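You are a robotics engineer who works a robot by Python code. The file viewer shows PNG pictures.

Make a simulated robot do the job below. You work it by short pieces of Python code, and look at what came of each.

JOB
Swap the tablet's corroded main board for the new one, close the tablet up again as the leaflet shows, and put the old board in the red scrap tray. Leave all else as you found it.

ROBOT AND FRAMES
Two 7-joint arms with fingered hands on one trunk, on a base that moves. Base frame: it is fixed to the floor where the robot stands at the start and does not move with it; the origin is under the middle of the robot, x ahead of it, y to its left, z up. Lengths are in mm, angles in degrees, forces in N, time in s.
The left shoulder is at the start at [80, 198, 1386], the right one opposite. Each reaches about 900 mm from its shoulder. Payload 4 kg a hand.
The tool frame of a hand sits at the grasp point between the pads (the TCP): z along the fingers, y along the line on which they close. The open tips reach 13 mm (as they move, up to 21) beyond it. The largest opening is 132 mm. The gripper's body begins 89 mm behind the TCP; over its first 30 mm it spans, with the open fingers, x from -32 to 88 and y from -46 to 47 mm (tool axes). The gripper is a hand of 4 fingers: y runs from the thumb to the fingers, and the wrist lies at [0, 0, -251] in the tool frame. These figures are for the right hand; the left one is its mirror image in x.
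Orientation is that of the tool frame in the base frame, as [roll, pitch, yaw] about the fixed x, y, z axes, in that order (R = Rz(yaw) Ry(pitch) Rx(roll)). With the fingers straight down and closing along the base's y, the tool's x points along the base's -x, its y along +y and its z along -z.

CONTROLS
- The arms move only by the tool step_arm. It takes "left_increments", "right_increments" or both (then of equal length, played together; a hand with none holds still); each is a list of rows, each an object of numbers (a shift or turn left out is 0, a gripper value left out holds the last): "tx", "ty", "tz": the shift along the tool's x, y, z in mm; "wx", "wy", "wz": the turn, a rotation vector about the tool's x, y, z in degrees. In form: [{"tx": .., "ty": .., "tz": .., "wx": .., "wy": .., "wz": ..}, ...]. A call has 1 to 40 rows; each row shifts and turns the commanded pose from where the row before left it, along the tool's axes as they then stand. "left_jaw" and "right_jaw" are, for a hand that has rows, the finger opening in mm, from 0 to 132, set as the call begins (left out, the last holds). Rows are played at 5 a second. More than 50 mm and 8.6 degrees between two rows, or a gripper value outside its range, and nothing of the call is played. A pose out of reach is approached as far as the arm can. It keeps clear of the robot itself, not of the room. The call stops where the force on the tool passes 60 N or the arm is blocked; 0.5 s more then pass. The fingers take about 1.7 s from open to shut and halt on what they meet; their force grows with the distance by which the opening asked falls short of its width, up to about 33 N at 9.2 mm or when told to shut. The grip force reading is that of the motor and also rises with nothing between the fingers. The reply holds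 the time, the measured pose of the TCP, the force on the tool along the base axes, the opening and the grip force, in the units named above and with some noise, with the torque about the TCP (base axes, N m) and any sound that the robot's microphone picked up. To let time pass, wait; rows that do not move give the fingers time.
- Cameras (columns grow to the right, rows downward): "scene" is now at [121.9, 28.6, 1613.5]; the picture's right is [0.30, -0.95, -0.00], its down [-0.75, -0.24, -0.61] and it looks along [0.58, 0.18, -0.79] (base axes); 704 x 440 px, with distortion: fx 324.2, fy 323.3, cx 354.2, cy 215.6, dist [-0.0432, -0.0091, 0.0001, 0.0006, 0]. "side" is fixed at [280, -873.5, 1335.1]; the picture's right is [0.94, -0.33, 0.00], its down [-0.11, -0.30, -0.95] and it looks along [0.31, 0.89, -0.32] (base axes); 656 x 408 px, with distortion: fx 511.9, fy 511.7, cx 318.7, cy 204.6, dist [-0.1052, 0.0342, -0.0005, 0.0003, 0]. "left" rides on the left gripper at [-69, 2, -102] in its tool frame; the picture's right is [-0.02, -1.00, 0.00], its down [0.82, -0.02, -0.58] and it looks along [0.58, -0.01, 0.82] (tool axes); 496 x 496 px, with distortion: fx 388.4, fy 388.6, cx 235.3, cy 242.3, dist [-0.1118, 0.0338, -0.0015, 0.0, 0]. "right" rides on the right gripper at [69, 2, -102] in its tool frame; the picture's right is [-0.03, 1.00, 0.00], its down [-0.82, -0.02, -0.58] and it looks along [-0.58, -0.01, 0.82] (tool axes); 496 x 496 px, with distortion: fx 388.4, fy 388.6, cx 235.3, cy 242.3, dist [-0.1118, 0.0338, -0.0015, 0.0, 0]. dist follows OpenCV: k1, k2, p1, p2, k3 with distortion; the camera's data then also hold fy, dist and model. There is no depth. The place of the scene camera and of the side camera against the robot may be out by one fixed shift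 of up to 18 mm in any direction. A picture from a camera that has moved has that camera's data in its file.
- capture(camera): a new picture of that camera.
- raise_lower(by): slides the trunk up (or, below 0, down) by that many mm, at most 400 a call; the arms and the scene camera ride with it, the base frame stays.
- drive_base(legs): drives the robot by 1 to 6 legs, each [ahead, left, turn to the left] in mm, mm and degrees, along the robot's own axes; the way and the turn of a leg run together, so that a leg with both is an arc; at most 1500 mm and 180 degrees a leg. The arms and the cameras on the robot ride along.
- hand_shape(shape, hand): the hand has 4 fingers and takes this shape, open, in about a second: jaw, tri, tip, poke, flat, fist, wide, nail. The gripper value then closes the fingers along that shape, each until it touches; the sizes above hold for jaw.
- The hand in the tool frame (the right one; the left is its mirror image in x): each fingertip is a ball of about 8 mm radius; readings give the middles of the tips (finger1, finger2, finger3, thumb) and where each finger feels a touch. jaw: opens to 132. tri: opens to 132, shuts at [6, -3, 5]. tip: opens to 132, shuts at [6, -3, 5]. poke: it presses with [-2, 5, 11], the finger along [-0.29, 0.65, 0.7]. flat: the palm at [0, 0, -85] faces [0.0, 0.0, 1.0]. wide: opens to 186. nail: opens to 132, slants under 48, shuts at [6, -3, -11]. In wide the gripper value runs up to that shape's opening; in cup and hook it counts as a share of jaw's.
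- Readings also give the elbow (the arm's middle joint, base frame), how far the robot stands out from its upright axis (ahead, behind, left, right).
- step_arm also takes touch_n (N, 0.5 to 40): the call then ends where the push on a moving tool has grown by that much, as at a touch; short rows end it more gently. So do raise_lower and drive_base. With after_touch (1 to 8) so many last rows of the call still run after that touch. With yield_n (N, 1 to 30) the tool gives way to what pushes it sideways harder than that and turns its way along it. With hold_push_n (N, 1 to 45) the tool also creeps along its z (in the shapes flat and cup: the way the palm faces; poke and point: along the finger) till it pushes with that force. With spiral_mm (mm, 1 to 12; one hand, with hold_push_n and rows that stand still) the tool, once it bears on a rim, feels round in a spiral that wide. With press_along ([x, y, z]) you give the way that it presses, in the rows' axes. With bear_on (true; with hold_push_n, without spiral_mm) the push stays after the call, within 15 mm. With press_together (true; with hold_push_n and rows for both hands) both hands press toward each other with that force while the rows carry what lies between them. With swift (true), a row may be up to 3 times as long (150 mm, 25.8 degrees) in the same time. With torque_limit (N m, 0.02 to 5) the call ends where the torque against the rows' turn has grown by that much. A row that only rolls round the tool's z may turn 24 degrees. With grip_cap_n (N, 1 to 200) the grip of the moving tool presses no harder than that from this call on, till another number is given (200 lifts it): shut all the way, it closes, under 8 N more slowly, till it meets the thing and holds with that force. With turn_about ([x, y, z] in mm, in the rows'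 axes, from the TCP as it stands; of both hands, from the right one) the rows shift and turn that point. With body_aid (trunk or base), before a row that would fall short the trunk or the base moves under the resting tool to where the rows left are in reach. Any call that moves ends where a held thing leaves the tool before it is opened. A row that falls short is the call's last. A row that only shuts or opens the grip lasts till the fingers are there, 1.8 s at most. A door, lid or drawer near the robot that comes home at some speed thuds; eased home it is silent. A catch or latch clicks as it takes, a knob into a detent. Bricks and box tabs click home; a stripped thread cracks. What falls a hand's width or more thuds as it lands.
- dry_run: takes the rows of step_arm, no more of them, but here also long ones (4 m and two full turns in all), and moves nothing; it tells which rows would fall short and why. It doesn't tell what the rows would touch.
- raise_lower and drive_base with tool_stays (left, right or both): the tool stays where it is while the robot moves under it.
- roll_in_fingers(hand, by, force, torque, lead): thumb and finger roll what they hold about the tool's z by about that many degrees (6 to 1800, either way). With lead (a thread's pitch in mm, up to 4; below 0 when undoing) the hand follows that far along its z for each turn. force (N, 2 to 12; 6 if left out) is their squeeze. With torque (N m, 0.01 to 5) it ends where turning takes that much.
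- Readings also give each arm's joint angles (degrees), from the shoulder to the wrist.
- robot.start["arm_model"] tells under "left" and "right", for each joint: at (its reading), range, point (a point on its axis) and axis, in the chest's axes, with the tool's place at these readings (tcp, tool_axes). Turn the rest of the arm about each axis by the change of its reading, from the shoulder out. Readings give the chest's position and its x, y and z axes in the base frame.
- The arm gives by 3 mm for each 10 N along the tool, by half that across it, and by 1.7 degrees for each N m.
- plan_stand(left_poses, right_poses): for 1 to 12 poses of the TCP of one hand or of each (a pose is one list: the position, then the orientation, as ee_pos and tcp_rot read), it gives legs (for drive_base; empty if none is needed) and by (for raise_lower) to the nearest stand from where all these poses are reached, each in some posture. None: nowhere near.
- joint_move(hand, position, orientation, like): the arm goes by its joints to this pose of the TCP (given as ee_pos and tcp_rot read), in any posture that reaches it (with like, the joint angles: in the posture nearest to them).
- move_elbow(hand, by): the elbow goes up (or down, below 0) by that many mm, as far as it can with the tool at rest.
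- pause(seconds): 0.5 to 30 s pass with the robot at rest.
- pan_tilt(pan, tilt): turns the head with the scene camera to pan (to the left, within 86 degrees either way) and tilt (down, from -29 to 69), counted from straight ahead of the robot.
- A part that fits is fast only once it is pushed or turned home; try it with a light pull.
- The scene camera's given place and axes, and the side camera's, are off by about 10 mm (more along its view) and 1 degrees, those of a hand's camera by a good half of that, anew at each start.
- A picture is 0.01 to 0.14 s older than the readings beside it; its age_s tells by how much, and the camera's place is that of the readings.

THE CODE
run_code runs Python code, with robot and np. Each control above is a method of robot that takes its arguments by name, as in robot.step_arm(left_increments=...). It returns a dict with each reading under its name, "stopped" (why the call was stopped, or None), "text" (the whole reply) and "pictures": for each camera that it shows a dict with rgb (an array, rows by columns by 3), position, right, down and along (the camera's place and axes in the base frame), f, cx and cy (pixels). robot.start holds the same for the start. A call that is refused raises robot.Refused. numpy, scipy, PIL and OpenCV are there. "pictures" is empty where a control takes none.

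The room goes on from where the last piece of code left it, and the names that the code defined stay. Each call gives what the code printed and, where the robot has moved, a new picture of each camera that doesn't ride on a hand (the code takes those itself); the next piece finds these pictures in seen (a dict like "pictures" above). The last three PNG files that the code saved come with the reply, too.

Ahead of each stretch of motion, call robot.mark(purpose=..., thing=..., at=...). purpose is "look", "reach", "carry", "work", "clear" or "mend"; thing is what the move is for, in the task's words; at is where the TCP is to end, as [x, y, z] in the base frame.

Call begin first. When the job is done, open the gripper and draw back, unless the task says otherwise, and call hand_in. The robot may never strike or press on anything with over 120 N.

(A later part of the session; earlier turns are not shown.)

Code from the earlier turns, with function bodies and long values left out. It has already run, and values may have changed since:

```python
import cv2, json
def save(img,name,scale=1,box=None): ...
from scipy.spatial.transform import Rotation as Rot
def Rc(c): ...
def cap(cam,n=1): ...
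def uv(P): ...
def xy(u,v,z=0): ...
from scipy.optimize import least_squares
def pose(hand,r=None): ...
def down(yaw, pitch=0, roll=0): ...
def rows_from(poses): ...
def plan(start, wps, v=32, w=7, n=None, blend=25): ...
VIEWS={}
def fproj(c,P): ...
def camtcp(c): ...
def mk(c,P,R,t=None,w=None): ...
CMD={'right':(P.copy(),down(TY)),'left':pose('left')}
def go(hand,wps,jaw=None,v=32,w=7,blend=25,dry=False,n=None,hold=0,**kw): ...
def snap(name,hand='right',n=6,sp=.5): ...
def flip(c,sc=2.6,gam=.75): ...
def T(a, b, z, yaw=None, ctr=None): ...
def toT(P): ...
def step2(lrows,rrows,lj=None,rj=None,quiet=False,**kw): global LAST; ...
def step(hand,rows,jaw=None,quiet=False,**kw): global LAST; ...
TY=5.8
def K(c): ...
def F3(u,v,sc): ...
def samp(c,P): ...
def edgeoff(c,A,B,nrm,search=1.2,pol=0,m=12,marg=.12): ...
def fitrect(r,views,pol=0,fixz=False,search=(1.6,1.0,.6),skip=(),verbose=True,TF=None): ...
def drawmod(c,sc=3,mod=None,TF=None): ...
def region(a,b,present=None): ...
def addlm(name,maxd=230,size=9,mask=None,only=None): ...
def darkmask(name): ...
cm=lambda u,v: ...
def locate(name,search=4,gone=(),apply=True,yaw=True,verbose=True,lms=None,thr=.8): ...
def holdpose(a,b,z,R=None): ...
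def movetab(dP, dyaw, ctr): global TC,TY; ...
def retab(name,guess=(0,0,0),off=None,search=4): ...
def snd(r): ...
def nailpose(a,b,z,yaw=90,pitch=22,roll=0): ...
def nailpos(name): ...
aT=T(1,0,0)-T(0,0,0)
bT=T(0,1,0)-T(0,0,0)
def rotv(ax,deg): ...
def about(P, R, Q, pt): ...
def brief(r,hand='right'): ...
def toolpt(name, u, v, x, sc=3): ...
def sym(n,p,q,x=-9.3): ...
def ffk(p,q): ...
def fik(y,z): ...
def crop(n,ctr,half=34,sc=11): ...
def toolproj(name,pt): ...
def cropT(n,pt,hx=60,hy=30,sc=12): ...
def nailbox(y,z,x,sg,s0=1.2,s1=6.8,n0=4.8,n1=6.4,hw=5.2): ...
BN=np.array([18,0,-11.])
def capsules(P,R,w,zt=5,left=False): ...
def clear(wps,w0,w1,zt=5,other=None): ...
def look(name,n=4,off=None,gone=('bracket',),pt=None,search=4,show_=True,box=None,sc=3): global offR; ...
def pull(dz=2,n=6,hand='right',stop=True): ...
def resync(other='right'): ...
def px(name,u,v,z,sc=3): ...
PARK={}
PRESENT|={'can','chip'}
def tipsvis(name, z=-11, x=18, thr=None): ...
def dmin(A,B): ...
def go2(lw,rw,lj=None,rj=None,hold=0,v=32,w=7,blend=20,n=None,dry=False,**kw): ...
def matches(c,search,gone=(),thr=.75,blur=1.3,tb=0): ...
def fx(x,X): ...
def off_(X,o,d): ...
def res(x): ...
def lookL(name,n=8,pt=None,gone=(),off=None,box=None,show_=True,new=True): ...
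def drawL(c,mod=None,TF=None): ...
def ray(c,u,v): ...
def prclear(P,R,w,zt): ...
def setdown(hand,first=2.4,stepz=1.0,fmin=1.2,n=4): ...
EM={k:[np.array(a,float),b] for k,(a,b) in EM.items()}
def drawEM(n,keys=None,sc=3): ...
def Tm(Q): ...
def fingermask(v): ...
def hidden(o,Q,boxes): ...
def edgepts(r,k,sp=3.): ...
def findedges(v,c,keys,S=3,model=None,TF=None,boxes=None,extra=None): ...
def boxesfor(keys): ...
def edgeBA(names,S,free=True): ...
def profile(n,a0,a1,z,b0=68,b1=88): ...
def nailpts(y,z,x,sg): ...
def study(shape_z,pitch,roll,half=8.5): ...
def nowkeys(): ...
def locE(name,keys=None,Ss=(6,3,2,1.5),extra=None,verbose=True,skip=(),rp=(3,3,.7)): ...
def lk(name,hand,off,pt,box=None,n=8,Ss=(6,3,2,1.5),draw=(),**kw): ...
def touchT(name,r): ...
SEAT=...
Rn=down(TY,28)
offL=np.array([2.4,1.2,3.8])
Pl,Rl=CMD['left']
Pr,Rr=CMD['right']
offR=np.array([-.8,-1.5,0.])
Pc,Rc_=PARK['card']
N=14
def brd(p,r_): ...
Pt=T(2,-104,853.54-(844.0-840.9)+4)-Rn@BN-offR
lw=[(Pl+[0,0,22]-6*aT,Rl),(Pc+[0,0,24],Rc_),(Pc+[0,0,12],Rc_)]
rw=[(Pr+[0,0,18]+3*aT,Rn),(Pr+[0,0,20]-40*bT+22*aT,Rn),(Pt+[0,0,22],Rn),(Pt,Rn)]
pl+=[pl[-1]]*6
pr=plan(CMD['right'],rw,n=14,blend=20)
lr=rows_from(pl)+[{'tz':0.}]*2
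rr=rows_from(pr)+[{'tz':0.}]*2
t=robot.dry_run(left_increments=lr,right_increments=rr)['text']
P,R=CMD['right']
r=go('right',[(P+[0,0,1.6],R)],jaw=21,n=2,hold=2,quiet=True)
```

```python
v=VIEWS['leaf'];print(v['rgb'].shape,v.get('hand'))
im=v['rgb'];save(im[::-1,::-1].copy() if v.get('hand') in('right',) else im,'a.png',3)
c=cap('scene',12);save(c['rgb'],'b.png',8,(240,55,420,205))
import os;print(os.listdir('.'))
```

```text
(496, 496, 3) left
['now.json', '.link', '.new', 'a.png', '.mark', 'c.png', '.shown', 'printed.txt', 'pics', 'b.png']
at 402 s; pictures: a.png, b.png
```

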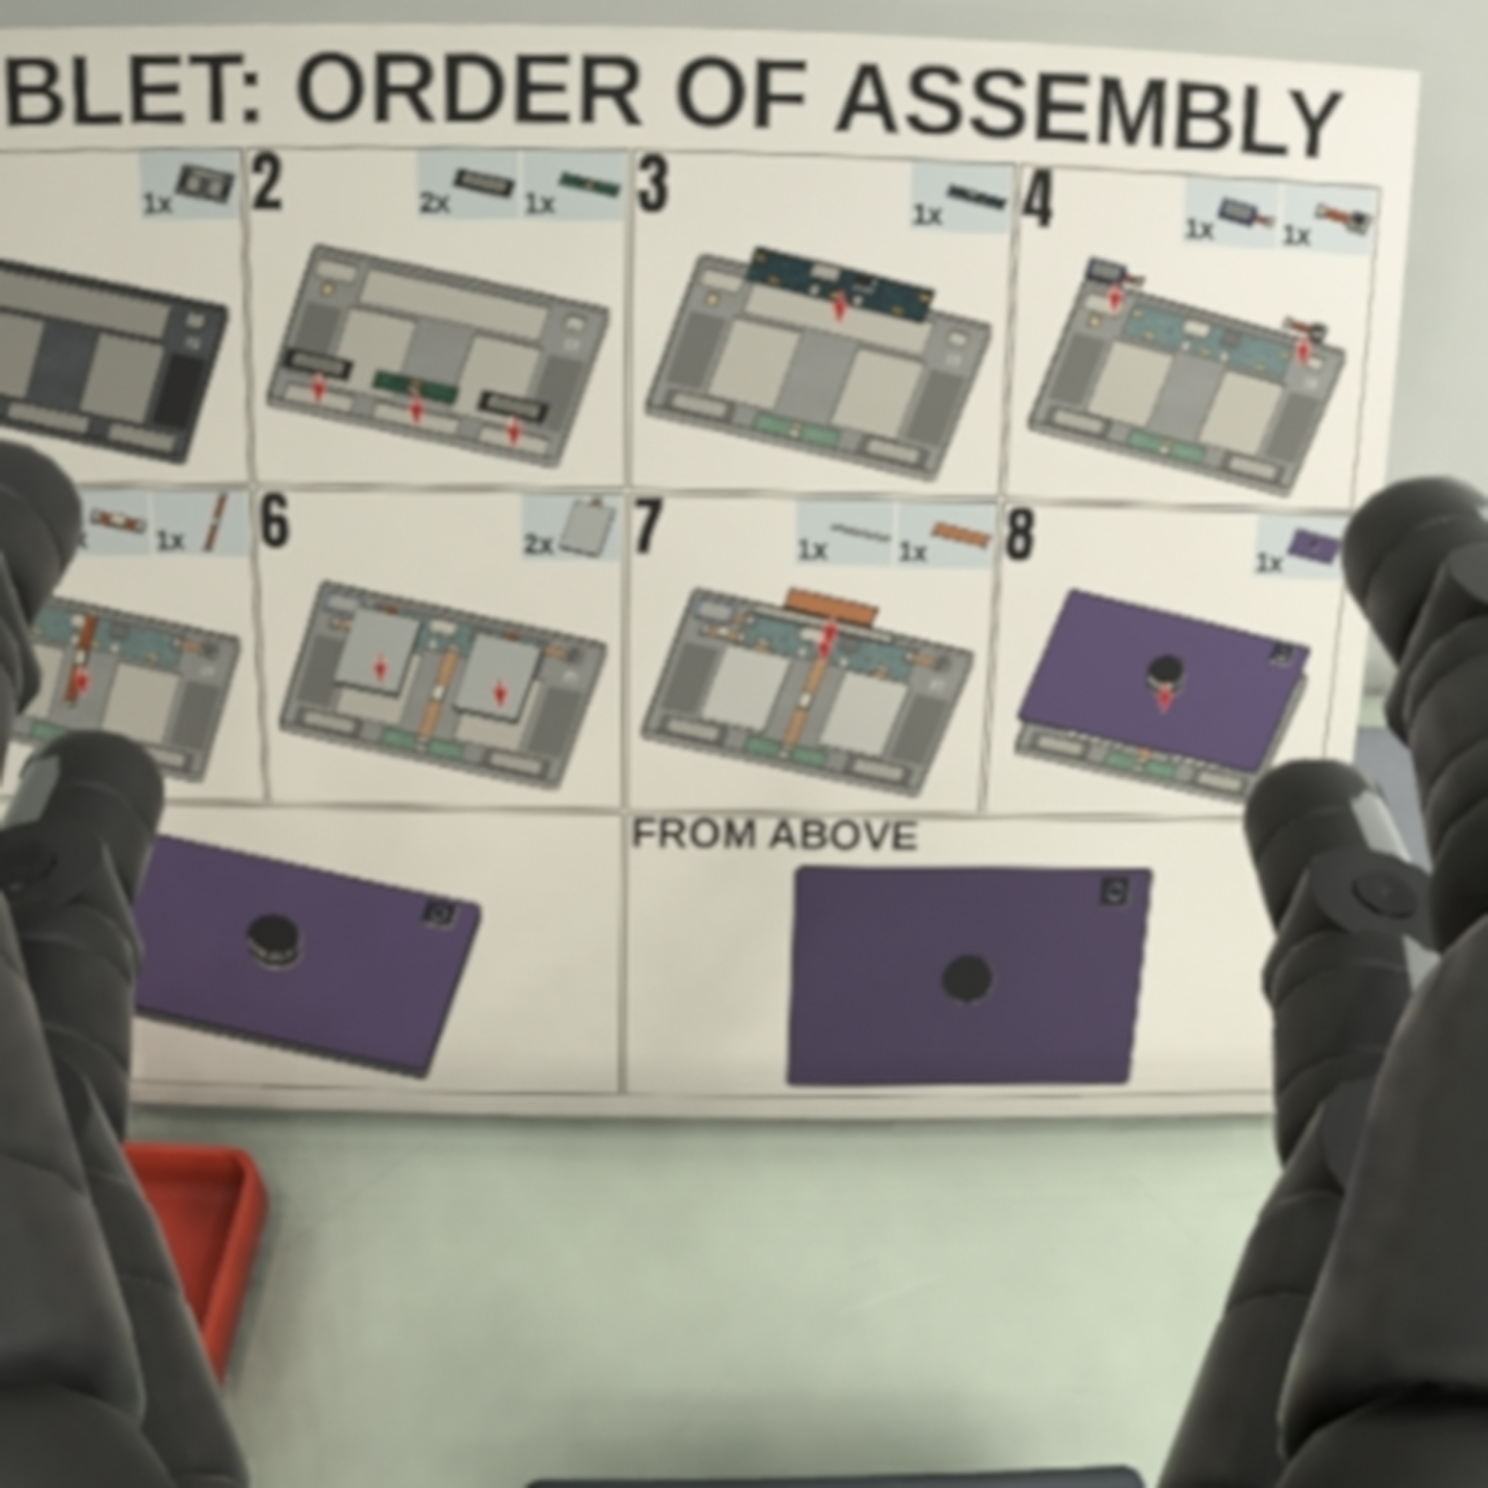

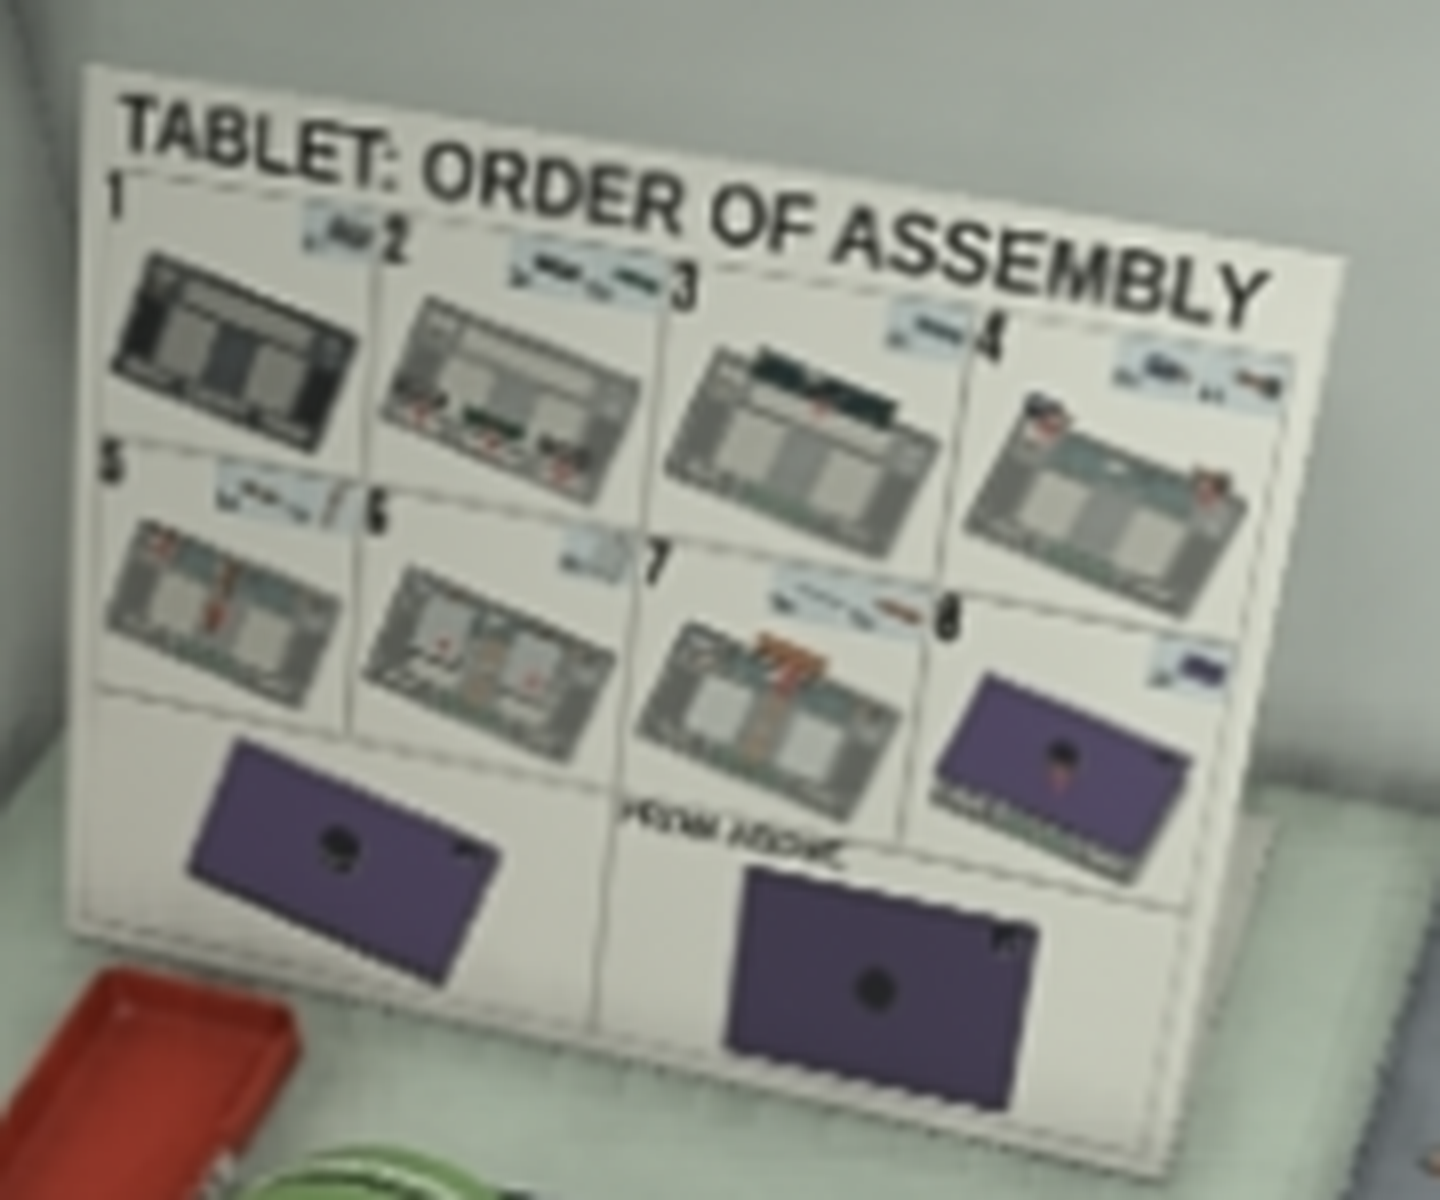

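```python
def quad(name,pts,z):
    Q=np.array([toT(px(name,u_,v_,z)) for u_,v_ in pts]);a=np.sort(Q[:,0]);b=np.sort(Q[:,1]);return np.array([a[:2].mean(),a[2:].mean(),b[:2].mean(),b[2:].mean(),z])
EM['gA']=[quad('b1',[(122,1041),(228,1041),(213,1079),(108,1079)],845.05),'light']
EM['gL']=[quad('b1',[(230,1215),(354,1214),(340,1267),(211,1269)],845.05),'light']
EM['gC']=[quad('b1',[(940,1206),(1062,1203),(1076,1257),(949,1261)],845.05),'light']
for k in('gA','gL','gC'):print(k,EM[k][0])
for nm,pts in [('b1',[(0,1313),(700,1314),(1488,1284),(140,988),(5,1160),(800,974)]),('c1',[(540,1012),(460,1356),(100,1358),(100,1003),(400,1003)]),('b4',[(0,1284),(700,1288),(1488,1250)])]:
    print(nm,[np.round(toT(px(nm,u_,v_,846.15))[:2],1).tolist() for u_,v_ in pts])
def locP(name,keys,P0,R0,Ss=(8,5,3,2,1.5),rp=(4,4,.15),verbose=True,extra=None,zp=.05):
    # pose of the hand (in the seat's world) relative to a loose part, from its edges
    v=VIEWS[name];x=np.zeros(6)
    cam=lambda x:mk(v,P0+x[:3],Rot.from_rotvec(np.radians(x[3:])).as_matrix()@R0)
    for S in Ss:
        ob=findedges(v,cam(x),keys,S,boxes=[(k,EM[k][0]) for k in keys if k in('batR','batL','copper','card','can','cam','tabL','tabS')],extra=extra)
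        if len(ob)<6:print('few');return
        X=Tm(np.array([o[2] for o in ob]));p=np.array([o[3] for o in ob]);nr=np.array([o[4] for o in ob]);w=np.array([o[5] for o in ob]);w2=np.ones(len(w))
        e_=lambda x:((fproj(cam(x),X)-p)*nr).sum(1)
        for sc in(S/2,S/4,.4,.4):
            r=least_squares(lambda x:np.r_[e_(x)*w*w2,x[:3]*[.03,.03,zp],x[3:]*rp],x,max_nfev=8);x=r.x;w2=1/np.sqrt(1+(e_(x)/max(sc,.4))**2)
    e=e_(x);P=P0+x[:3];R=Rot.from_rotvec(np.radians(x[3:])).as_matrix()@R0
    if verbose:print('locP',name,'n',len(e),'inl',(abs(e)<.6).sum(),'med %.2f'%np.median(abs(e)),'d',np.round(x,2),'sd',np.round(np.sqrt(np.diag(np.linalg.inv(r.jac.T@r.jac)))*.3,2))
    v['Pp'],v['Rp']=P,R;return P,R
def drawP(name,keys,sc=3):
    v=VIEWS[name];c=mk(v,v['Pp'],v['Rp']);c['hand']='right';return drawmod(c,sc,{k:EM[k][0] for k in keys})
BK=['can','chip','padL','padR','gA','gL','gC']
for nm in('b1','b2','b3'):
    P_,R_=locP(nm,BK,VIEWS[nm]['P'],VIEWS[nm]['R'],Ss=(3,2,1.5));print(np.round(toT(P_+R_@BN),2))
P_,R_=locP('b4',BK,*SEAT['board'],Ss=(5,3,2,1.5),rp=(.3,.3,.15));print(np.round(toT(P_+R_@BN),2))
save(drawP('b4',BK),'a.png')
```

```text
gA [-74.45 -64.83  60.84  65.77 845.05]
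gL [-57.08 -47.76  41.48  46.32 845.05]
gC [ -4.73   4.32  41.54  46.49 845.05]
b1 [[-69.5, 36.5], [-22.0, 36.9], [31.9, 36.5], [-75.9, 72.0], [-77.0, 50.3], [-14.1, 73.3]]
c1 [[75.6, 72.0], [75.8, 37.0], [51.9, 36.5], [33.6, 73.4], [62.4, 73.4]]
b4 [[-69.6, 37.1], [-22.0, 37.2], [32.2, 37.6]]
locP b1 n 78 inl 64 med 0.33 d [-0.01  0.01  0.01  0.07  0.05  0.08] sd [0.05 0.03 0.05 0.05 0.06 0.06]
[-14.12  60.51 862.26]
locP b2 n 55 inl 42 med 0.33 d [ 0.12 -0.06 -0.15 -0.02  0.07  0.01] sd [0.05 0.04 0.05 0.06 0.06 0.08]
[-14.16  60.14 853.5 ]
locP b3 n 51 inl 41 med 0.31 d [ 0.48 -0.35 -0.32 -0.01  0.07 -0.35] sd [0.05 0.04 0.05 0.06 0.06 0.08]
[-13.41  59.89 853.25]
locP b4 n 50 inl 38 med 0.31 d [ 0.27  0.02  0.23 -0.92  1.58  0.13] sd [0.05 0.05 0.07 0.12 0.11 0.12]
[-13.65  59.76 854.38]
at 402 s; pictures: a.png
```

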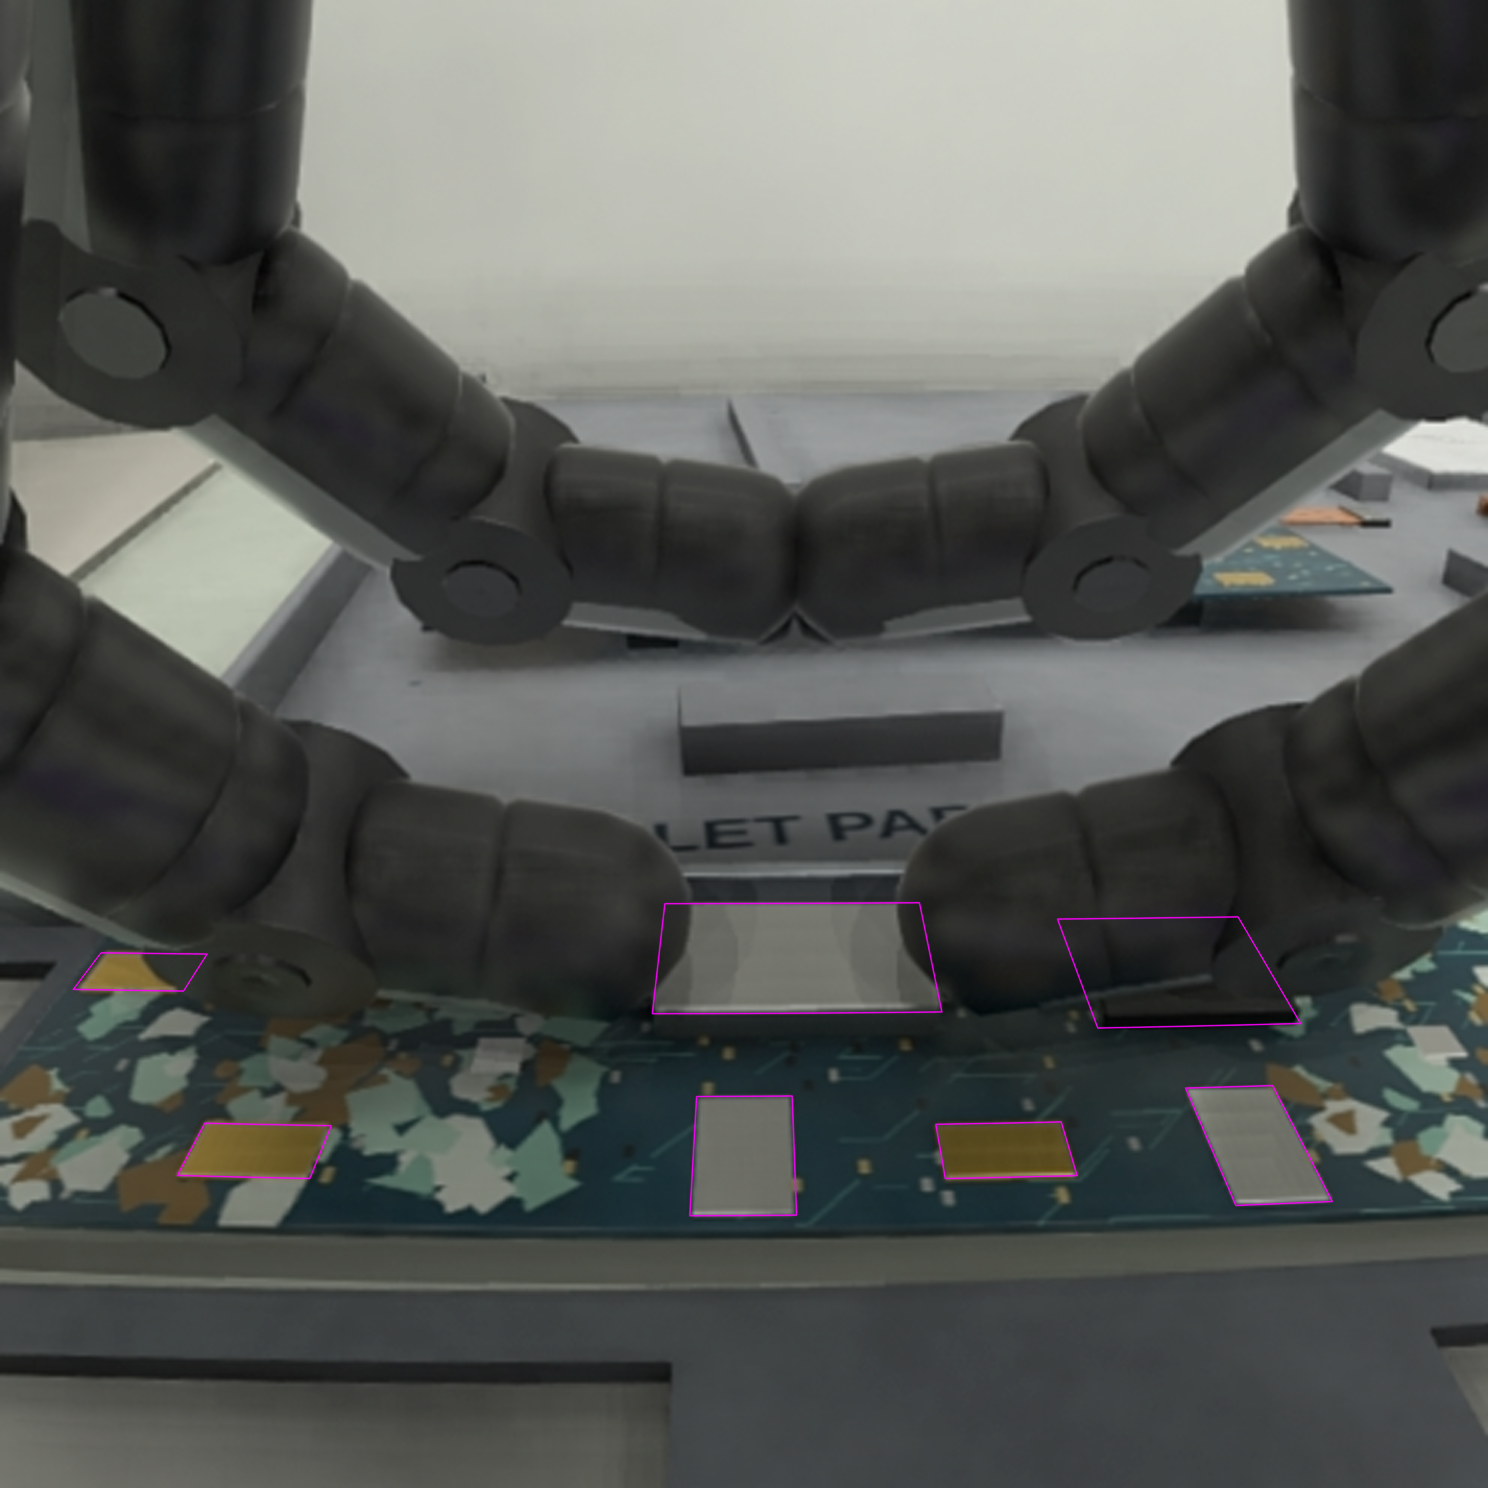

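```python
EM['pkBoard']=[np.array([-76.4,75.8,36.7,73.4,846.15]),'pocket']
P,R=CMD['right'];Rb=down(10.1,28)
Pt=xy(987.5,-77.0,851.8+8.6+8)-Rb@BN-offR
wps=[(P+[0,0,24],R),(Pt+[0,0,10],Rb),(Pt,Rb)]
print(clear(wps,21,21,-11))
if go('right',wps,dry=True):
    robot.mark(purpose='reach',thing='new main board',at=list(map(float,Pt-[0,0,8])))
    r=go('right',wps,hold=2,quiet=True);brief(r)
    snap('nb1','right',8);v=VIEWS['nb1'];v['P']=v['P0']+offR
    R0=rotv([0,0,1],TY-10.1)@camtcp(v)[1]
    P_,R_=locP('nb1',BK,T(-14.3,60,853.6+8)-R0@BN,R0,Ss=(12,8,5,3,2,1.5));print(np.round(toT(P_+R_@BN),2))
    save(drawP('nb1',BK),'a.png')
```

```text
[(25, 843), (28, 852), (32, 864), (41, 867), (59, 867), (82, 867), (93, 867), (107, 868), (123, 868), (142, 868), (167, 868), (181, 865), (180, 858)]
12 rows: every row is in reach
t 405.2 None w 22.2 gf 0.0 F [0.23, -0.08, 0.02] Fo [0.04, -0.05, -0.25] 
  touch None 
  tips [[18.9, 19.9, -11.2], [-18.2, 17.8, -10.8], [-17.9, -18.7, -11.0], [17.6, -18.7, -10.6]]
locP nb1 n 84 inl 67 med 0.33 d [ 3.51  0.22 -0.97 -0.01  0.04  0.16] sd [0.04 0.03 0.05 0.05 0.06 0.06]
[-14.19  63.51 860.64]
at 405 s; pictures: scene, side, a.png
```

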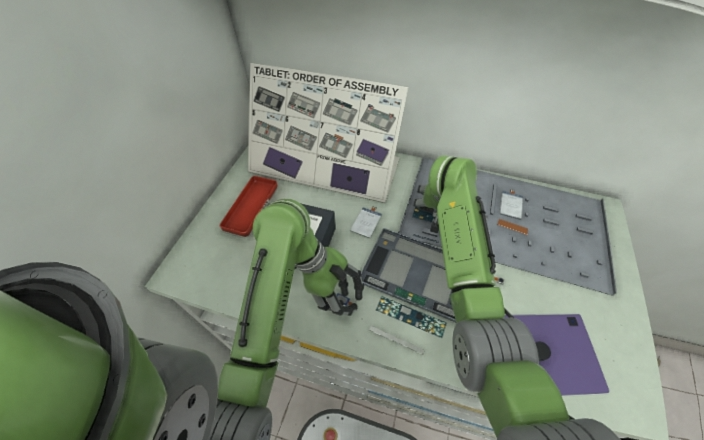

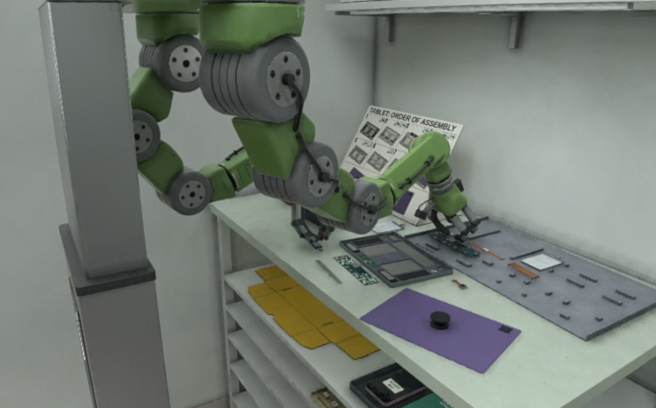

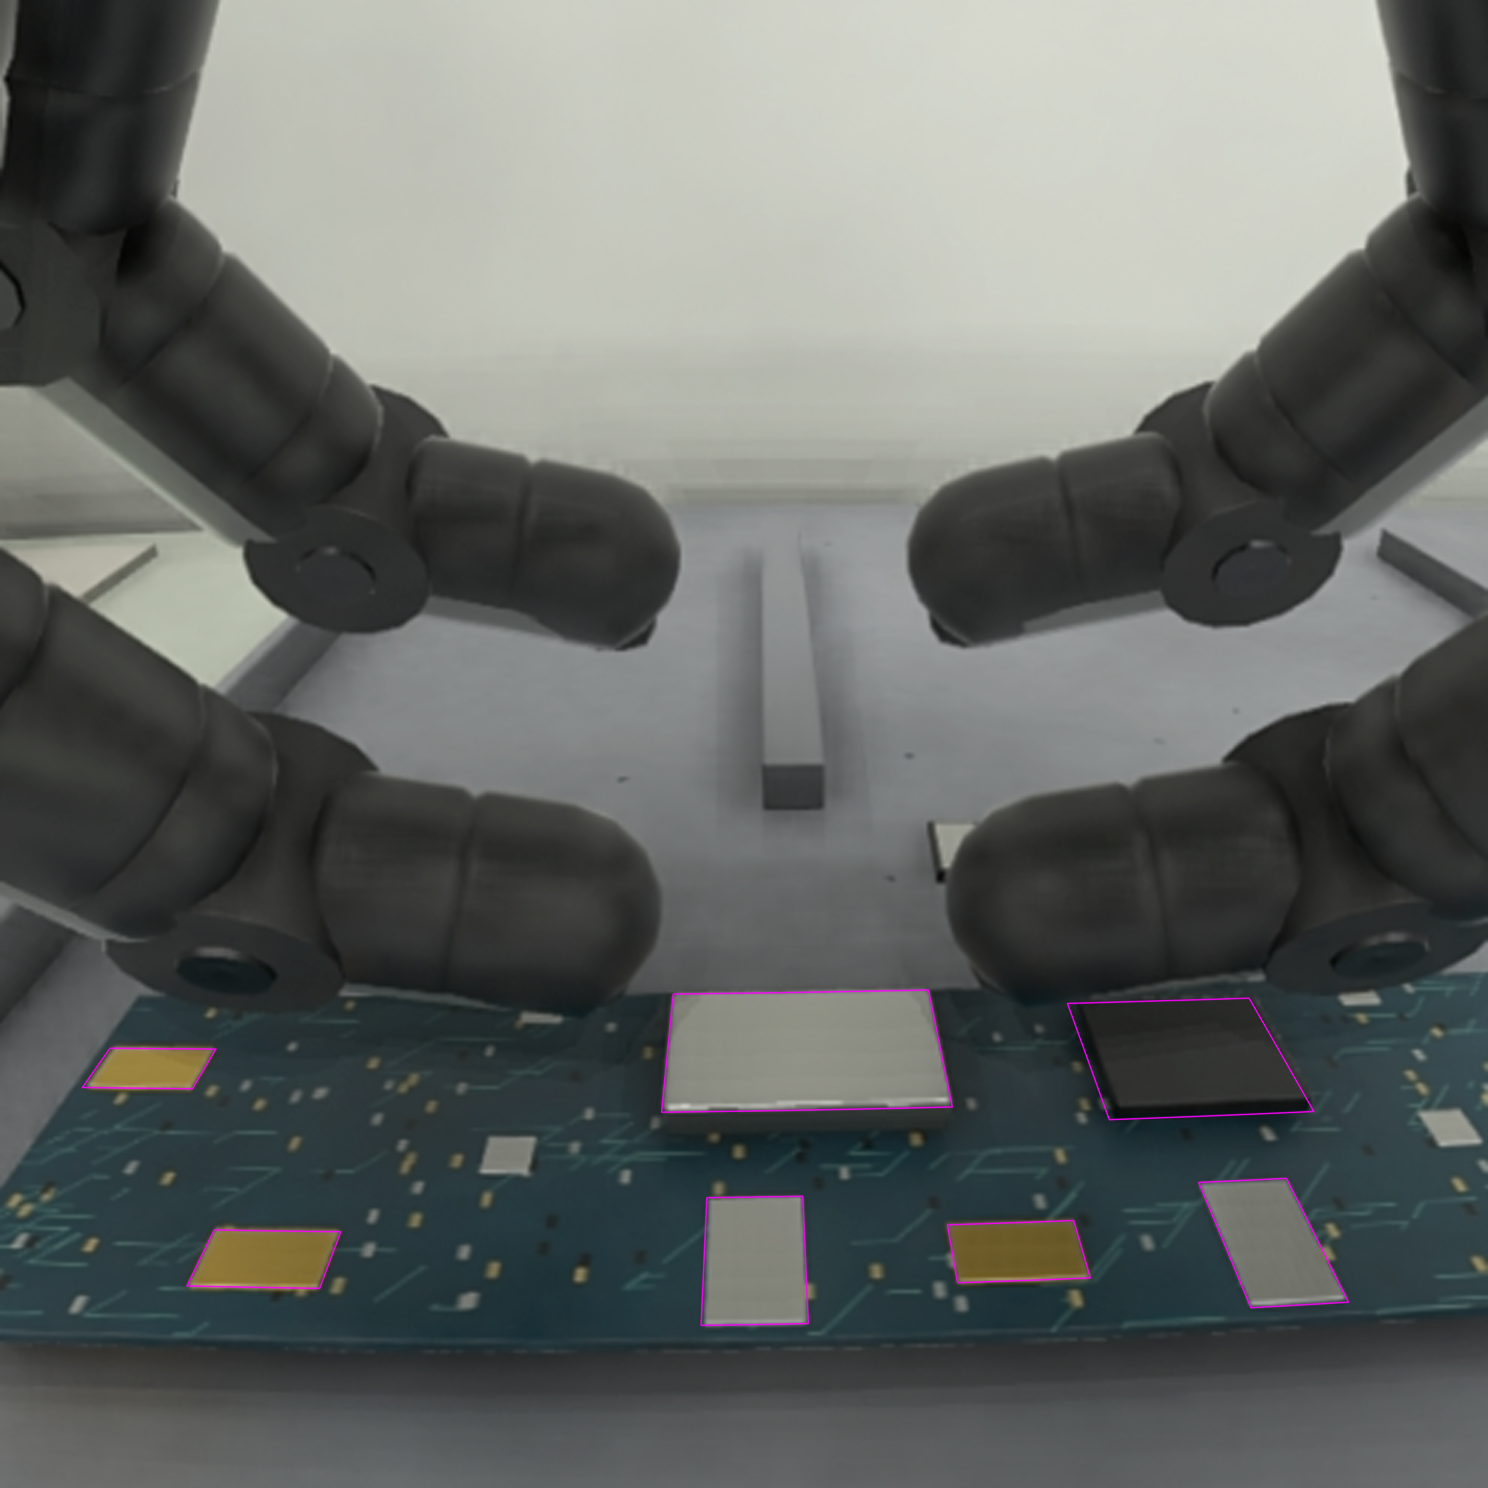

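```python
def yawof(Q):return np.degrees(np.arctan2(Q[1,0]-Q[0,1],Q[0,0]+Q[1,1]))
def topart(name,pt,tgt,Rd):
    # command that brings tool point pt to tgt (seat world, relative to the part) with the yaw of Rd
    v=VIEWS[name];h=v['hand'];P,R=CMD[h];Q=rotv([0,0,1],yawof(camtcp(v)[1]@v['Rp'].T))
    d=Q@(tgt-(v['Pp']+v['Rp']@pt));dy=yawof(Rd@v['Rp'].T)
    P2,R2=about(P,R,rotv([0,0,1],dy),pt);print('  move',np.round(d,2),'yaw %.2f'%dy);return P2+d,R2
def relook(name,prev,keys,pt,tgt,Rd,Ss=(5,3,2,1.5),box=None,**kw):
    h=VIEWS[prev]['hand'];snap(name,h,8);v=VIEWS[name];v['P']=v['P0']+(offR if h=='right' else offL)
    Rm=camtcp(v)[1];R0=rotv([0,0,1],yawof(Rd@Rm.T))@Rm
    P_,R_=locP(name,keys,tgt-R0@pt,R0,Ss=Ss,**kw);print('  rel',np.round(toT(P_+R_@pt),2),'yaw %.2f'%yawof(R_@Rd.T));save(drawP(name,keys),'a.png' if h=='right' else 'b.png',1,box)
tg=T(-14.3,60,853.7)
r=go('right',[topart('nb1',BN,tg,Rn)],n=4,hold=2,quiet=True);brief(r)
relook('nb2','nb1',BK,BN,tg,Rn,box=(0,650,1488,1400))
```

```text
move [-3.48 -0.49 -6.94] yaw -0.10
t 406.5 None w 22.2 gf 0.1 F [0.4, 0.0, 0.46] Fo [0.0, 0.13, 0.1] 
  touch [[23.1, 13.3, -2.8], None, None, None] 
  tips [[18.9, 19.9, -11.2], [-18.2, 17.8, -10.8], [-17.9, -18.7, -11.0], [17.6, -18.7, -10.6]]
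locP nb2 n 60 inl 48 med 0.35 d [-0.09 -0.76 -0.45 -0.01  0.09  0.06] sd [0.05 0.04 0.05 0.06 0.06 0.08]
  rel [-13.53  59.85 853.28] yaw 0.06
at 407 s; pictures: scene, side, a.png
```

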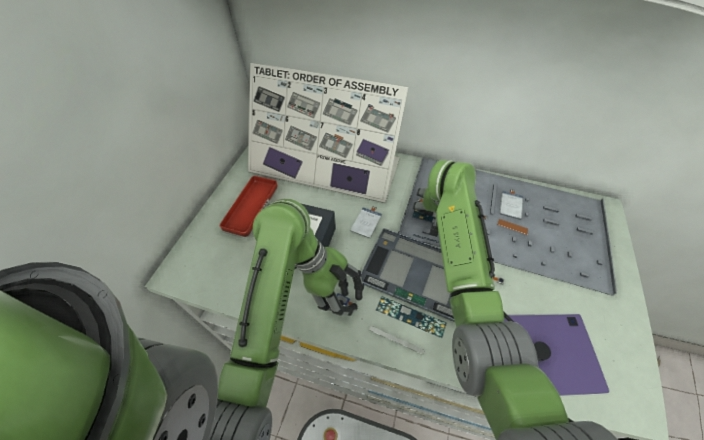

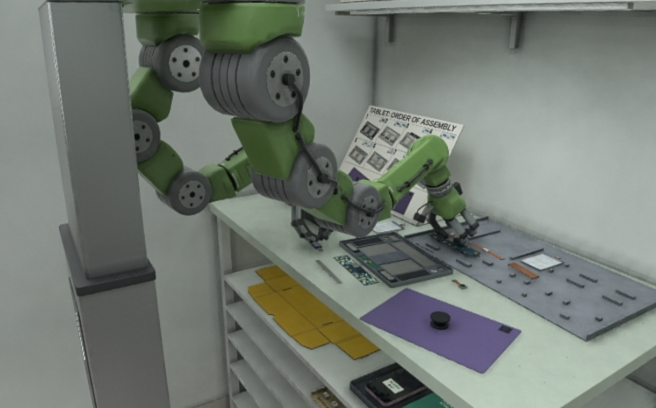

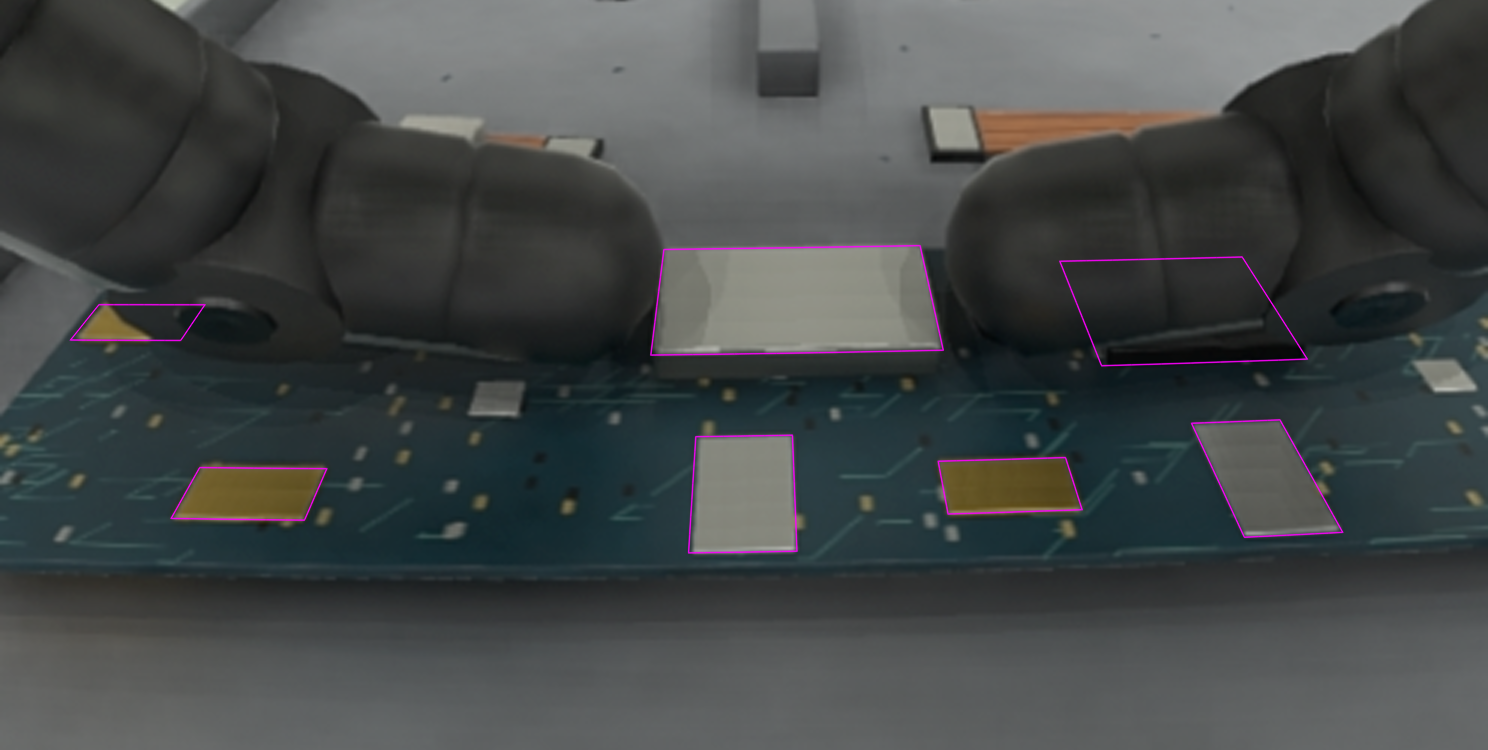

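```python
P,R=CMD['right']
r=step('right',[{'tz':0.}]*6,jaw=2,quiet=True,grip_cap_n=20);brief(r)
tt=[t for t in (r.get('right_touch') or []) if t is not None]
if len(tt)==2:
    robot.mark(purpose='carry',thing='new main board',at=list(map(float,SEAT['board'][0])))
    r=go('right',[(P+[0,0,10],R)],n=3,hold=2,quiet=True);brief(r)
relook('nb3','nb2',BK,BN,T(-13.6,59.8,854),Rn,box=(0,650,1488,1400),rp=(.3,.3,.15))
v=VIEWS['nb3'];print('tilt',np.round(np.degrees(Rot.from_matrix(v['Rp']@Rn.T).as_rotvec()),2))
```

```text
t 408.4 None w 7.3 gf 12.8 F [0.0, -0.04, 0.77] Fo [0.04, 0.1, 0.05] 
  touch [[19.2, 10.9, -2.7], None, None, [19.0, -11.6, -2.9]] 
  tips [[17.5, 15.8, -11.0], [-17.9, 6.4, -12.4], [-18.2, -5.2, -12.3], [18.3, -14.7, -10.7]]
t 409.9 None w 6.3 gf 18.7 F [-0.28, -0.12, -0.24] Fo [0.47, 0.02, -0.22] 
  touch [[17.3, 11.0, -2.6], None, None, [19.8, -10.8, -2.4]] 
  tips [[18.3, 16.1, -10.6], [-17.9, 6.4, -12.4], [-18.2, -5.2, -12.3], [16.7, -14.6, -10.0]]
locP nb3 n 55 inl 44 med 0.28 d [-0.81 -0.81 -0.7  -0.42  2.51 -2.84] sd [0.04 0.04 0.07 0.11 0.11 0.12]
  rel [-13.91  59.02 854.23] yaw -2.84
tilt [-0.45  2.38 -2.84]
at 410 s; pictures: scene, side, a.png
```

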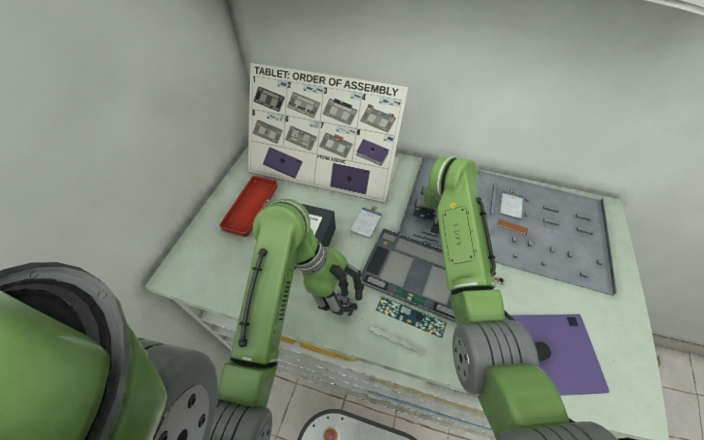

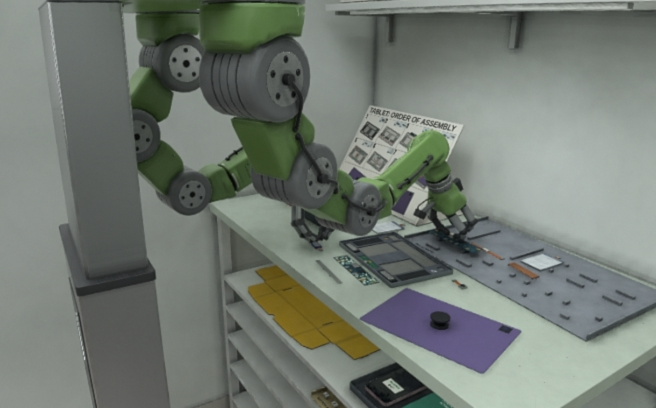

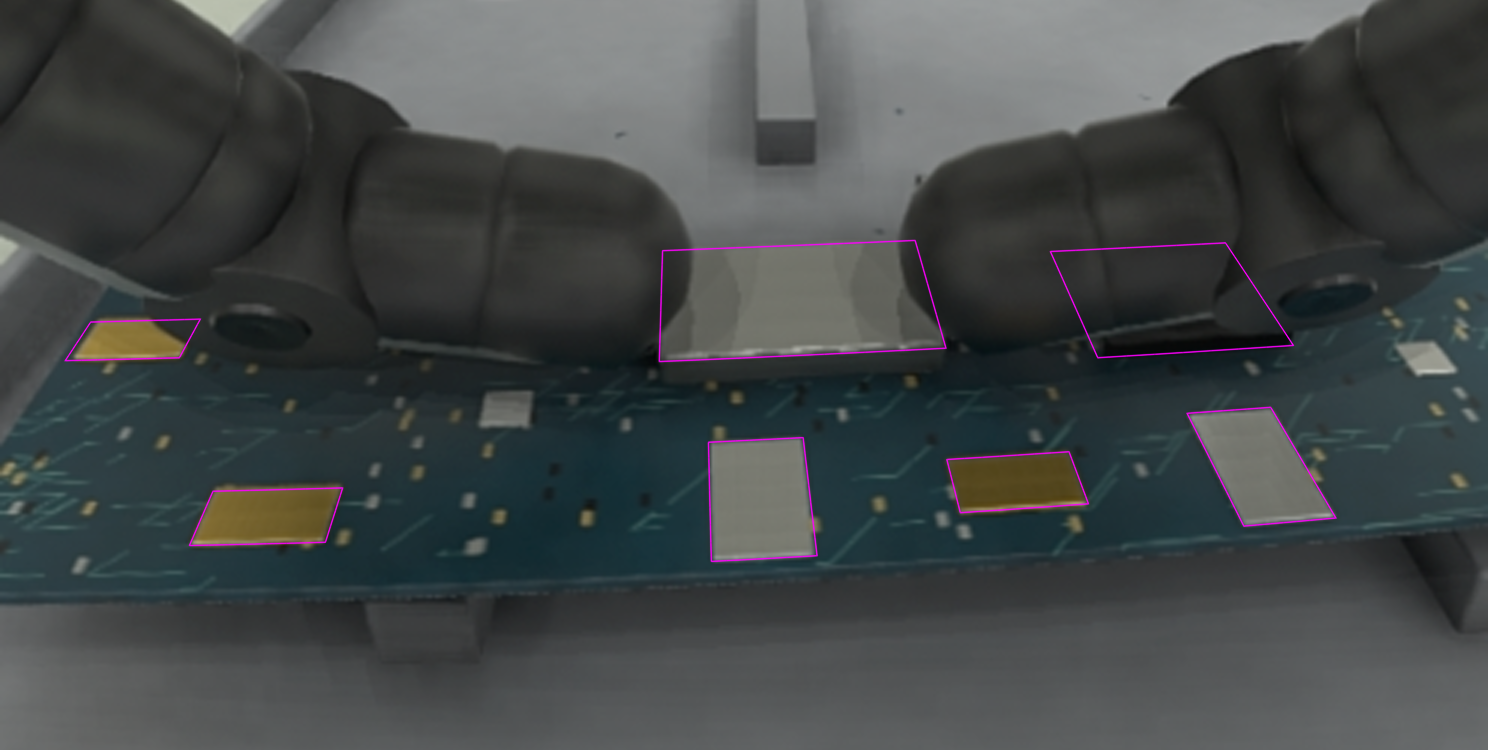

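```python
v=VIEWS['nb3'];P,R=CMD['right']
dRR=R@camtcp(v)[1].T
Pt=v['Pp']-offR+[0,0,8];Rt=v['Rp']
wps=[(P+[0,0,6],R),(Pt+[0,0,14],Rt),(Pt,Rt)]
if go('right',wps,dry=True):
    r=go('right',wps,v=22,hold=2,quiet=True);brief(r)
def both_fit(name,prev,keys,pt,off,skip=(),rp=(.3,.3,.15),Ss=(5,3,2,1.5),box=None,fkeys=None,mask=True):
    # one picture: hand against the frame, and hand against the held part
    pv=VIEWS[prev];h=pv['hand'];snap(name,h,8);v=VIEWS[name];v['P']=v['P0']+off
    locP(name,keys,pv['Pp'],pv['Rp'],Ss=Ss,rp=rp)
    ex=partmask(name,keys) if mask else None
    o=locE(name,keys=fkeys,skip=skip,extra=ex)
    e=(v['Pp']+v['Rp']@pt)-(v['P']+v['R']@pt);w=np.degrees(Rot.from_matrix(v['Rp']@v['R'].T).as_rotvec())
    print('  to seat: a %.2f b %.2f z %.2f'%(e@aT,e@bT,e[2]),'about a %.2f b %.2f yaw %.2f'%(w@aT,w@bT,w[2]))
    im=drawEM(name,[k for k in(fkeys or nowkeys()) if k not in skip]);im2=drawP(name,keys);m=(im2[:,:,0]>200)&(im2[:,:,1]<90)&(im2[:,:,2]>200);im[m]=(0,255,255)
    save(im,'a.png' if h=='right' else 'b.png',1,box);return o,e,w
OUT={'can':[(-76,75.6,37,73,845.)]}
def partmask(name,keys):
    v=VIEWS[name];c=mk(v,v['Pp'],v['Rp']);m=np.zeros((496,496),np.uint8)
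    for k in keys:
        for a0,a1,b0,b1,z in OUT.get(k,[]):
            pts=np.vstack([np.linspace(T(*p,zz),T(*q,zz),12) for zz in(z,z-(1.2 if k=='can' else 4)) for p,q in [((a0,b0),(a1,b0)),((a1,b0),(a1,b1)),((a1,b1),(a0,b1)),((a0,b1),(a0,b0))]])
            q=(pts-c['position'])@Rc(c);ok=(q[:,2]>20)&((q[:,0]**2+q[:,1]**2)/q[:,2]**2<1.6)
            cv2.fillConvexPoly(m,cv2.convexHull(np.round(fproj(c,pts[ok])).astype(np.int32)),1)
    return cv2.dilate(m,np.ones((5,5),np.uint8))>0
o,e,w=both_fit('nb4','nb3',BK,BN,offR)
```

```text
7 rows: every row is in reach
t 412.1 None w 5.3 gf 20.4 F [0.21, -0.08, -0.28] Fo [-0.11, 0.18, -0.14] 
  touch [[18.9, 11.4, -3.7], None, None, [20.2, -11.4, -2.1]] 
  tips [[18.3, 16.1, -10.6], [-18.4, 4.7, -12.0], [-18.0, -4.8, -11.4], [18.5, -14.9, -9.8]]
locP nb4 n 55 inl 39 med 0.31 d [ 0.24  0.61  0.39 -1.15 -0.59  1.67] sd [0.05 0.05 0.07 0.12 0.12 0.12]
locE nb4 n 21 inl 21 med 0.07 vis-cmd [ 0.27 -2.34 -1.01] rot [ 0.01  0.   -0.17] sd [0.53 0.4  0.73 0.09]
  to seat: a -0.97 b -0.75 z -6.73 about a 0.32 b -1.04 yaw 1.58
at 412 s; pictures: scene, side, a.png
```

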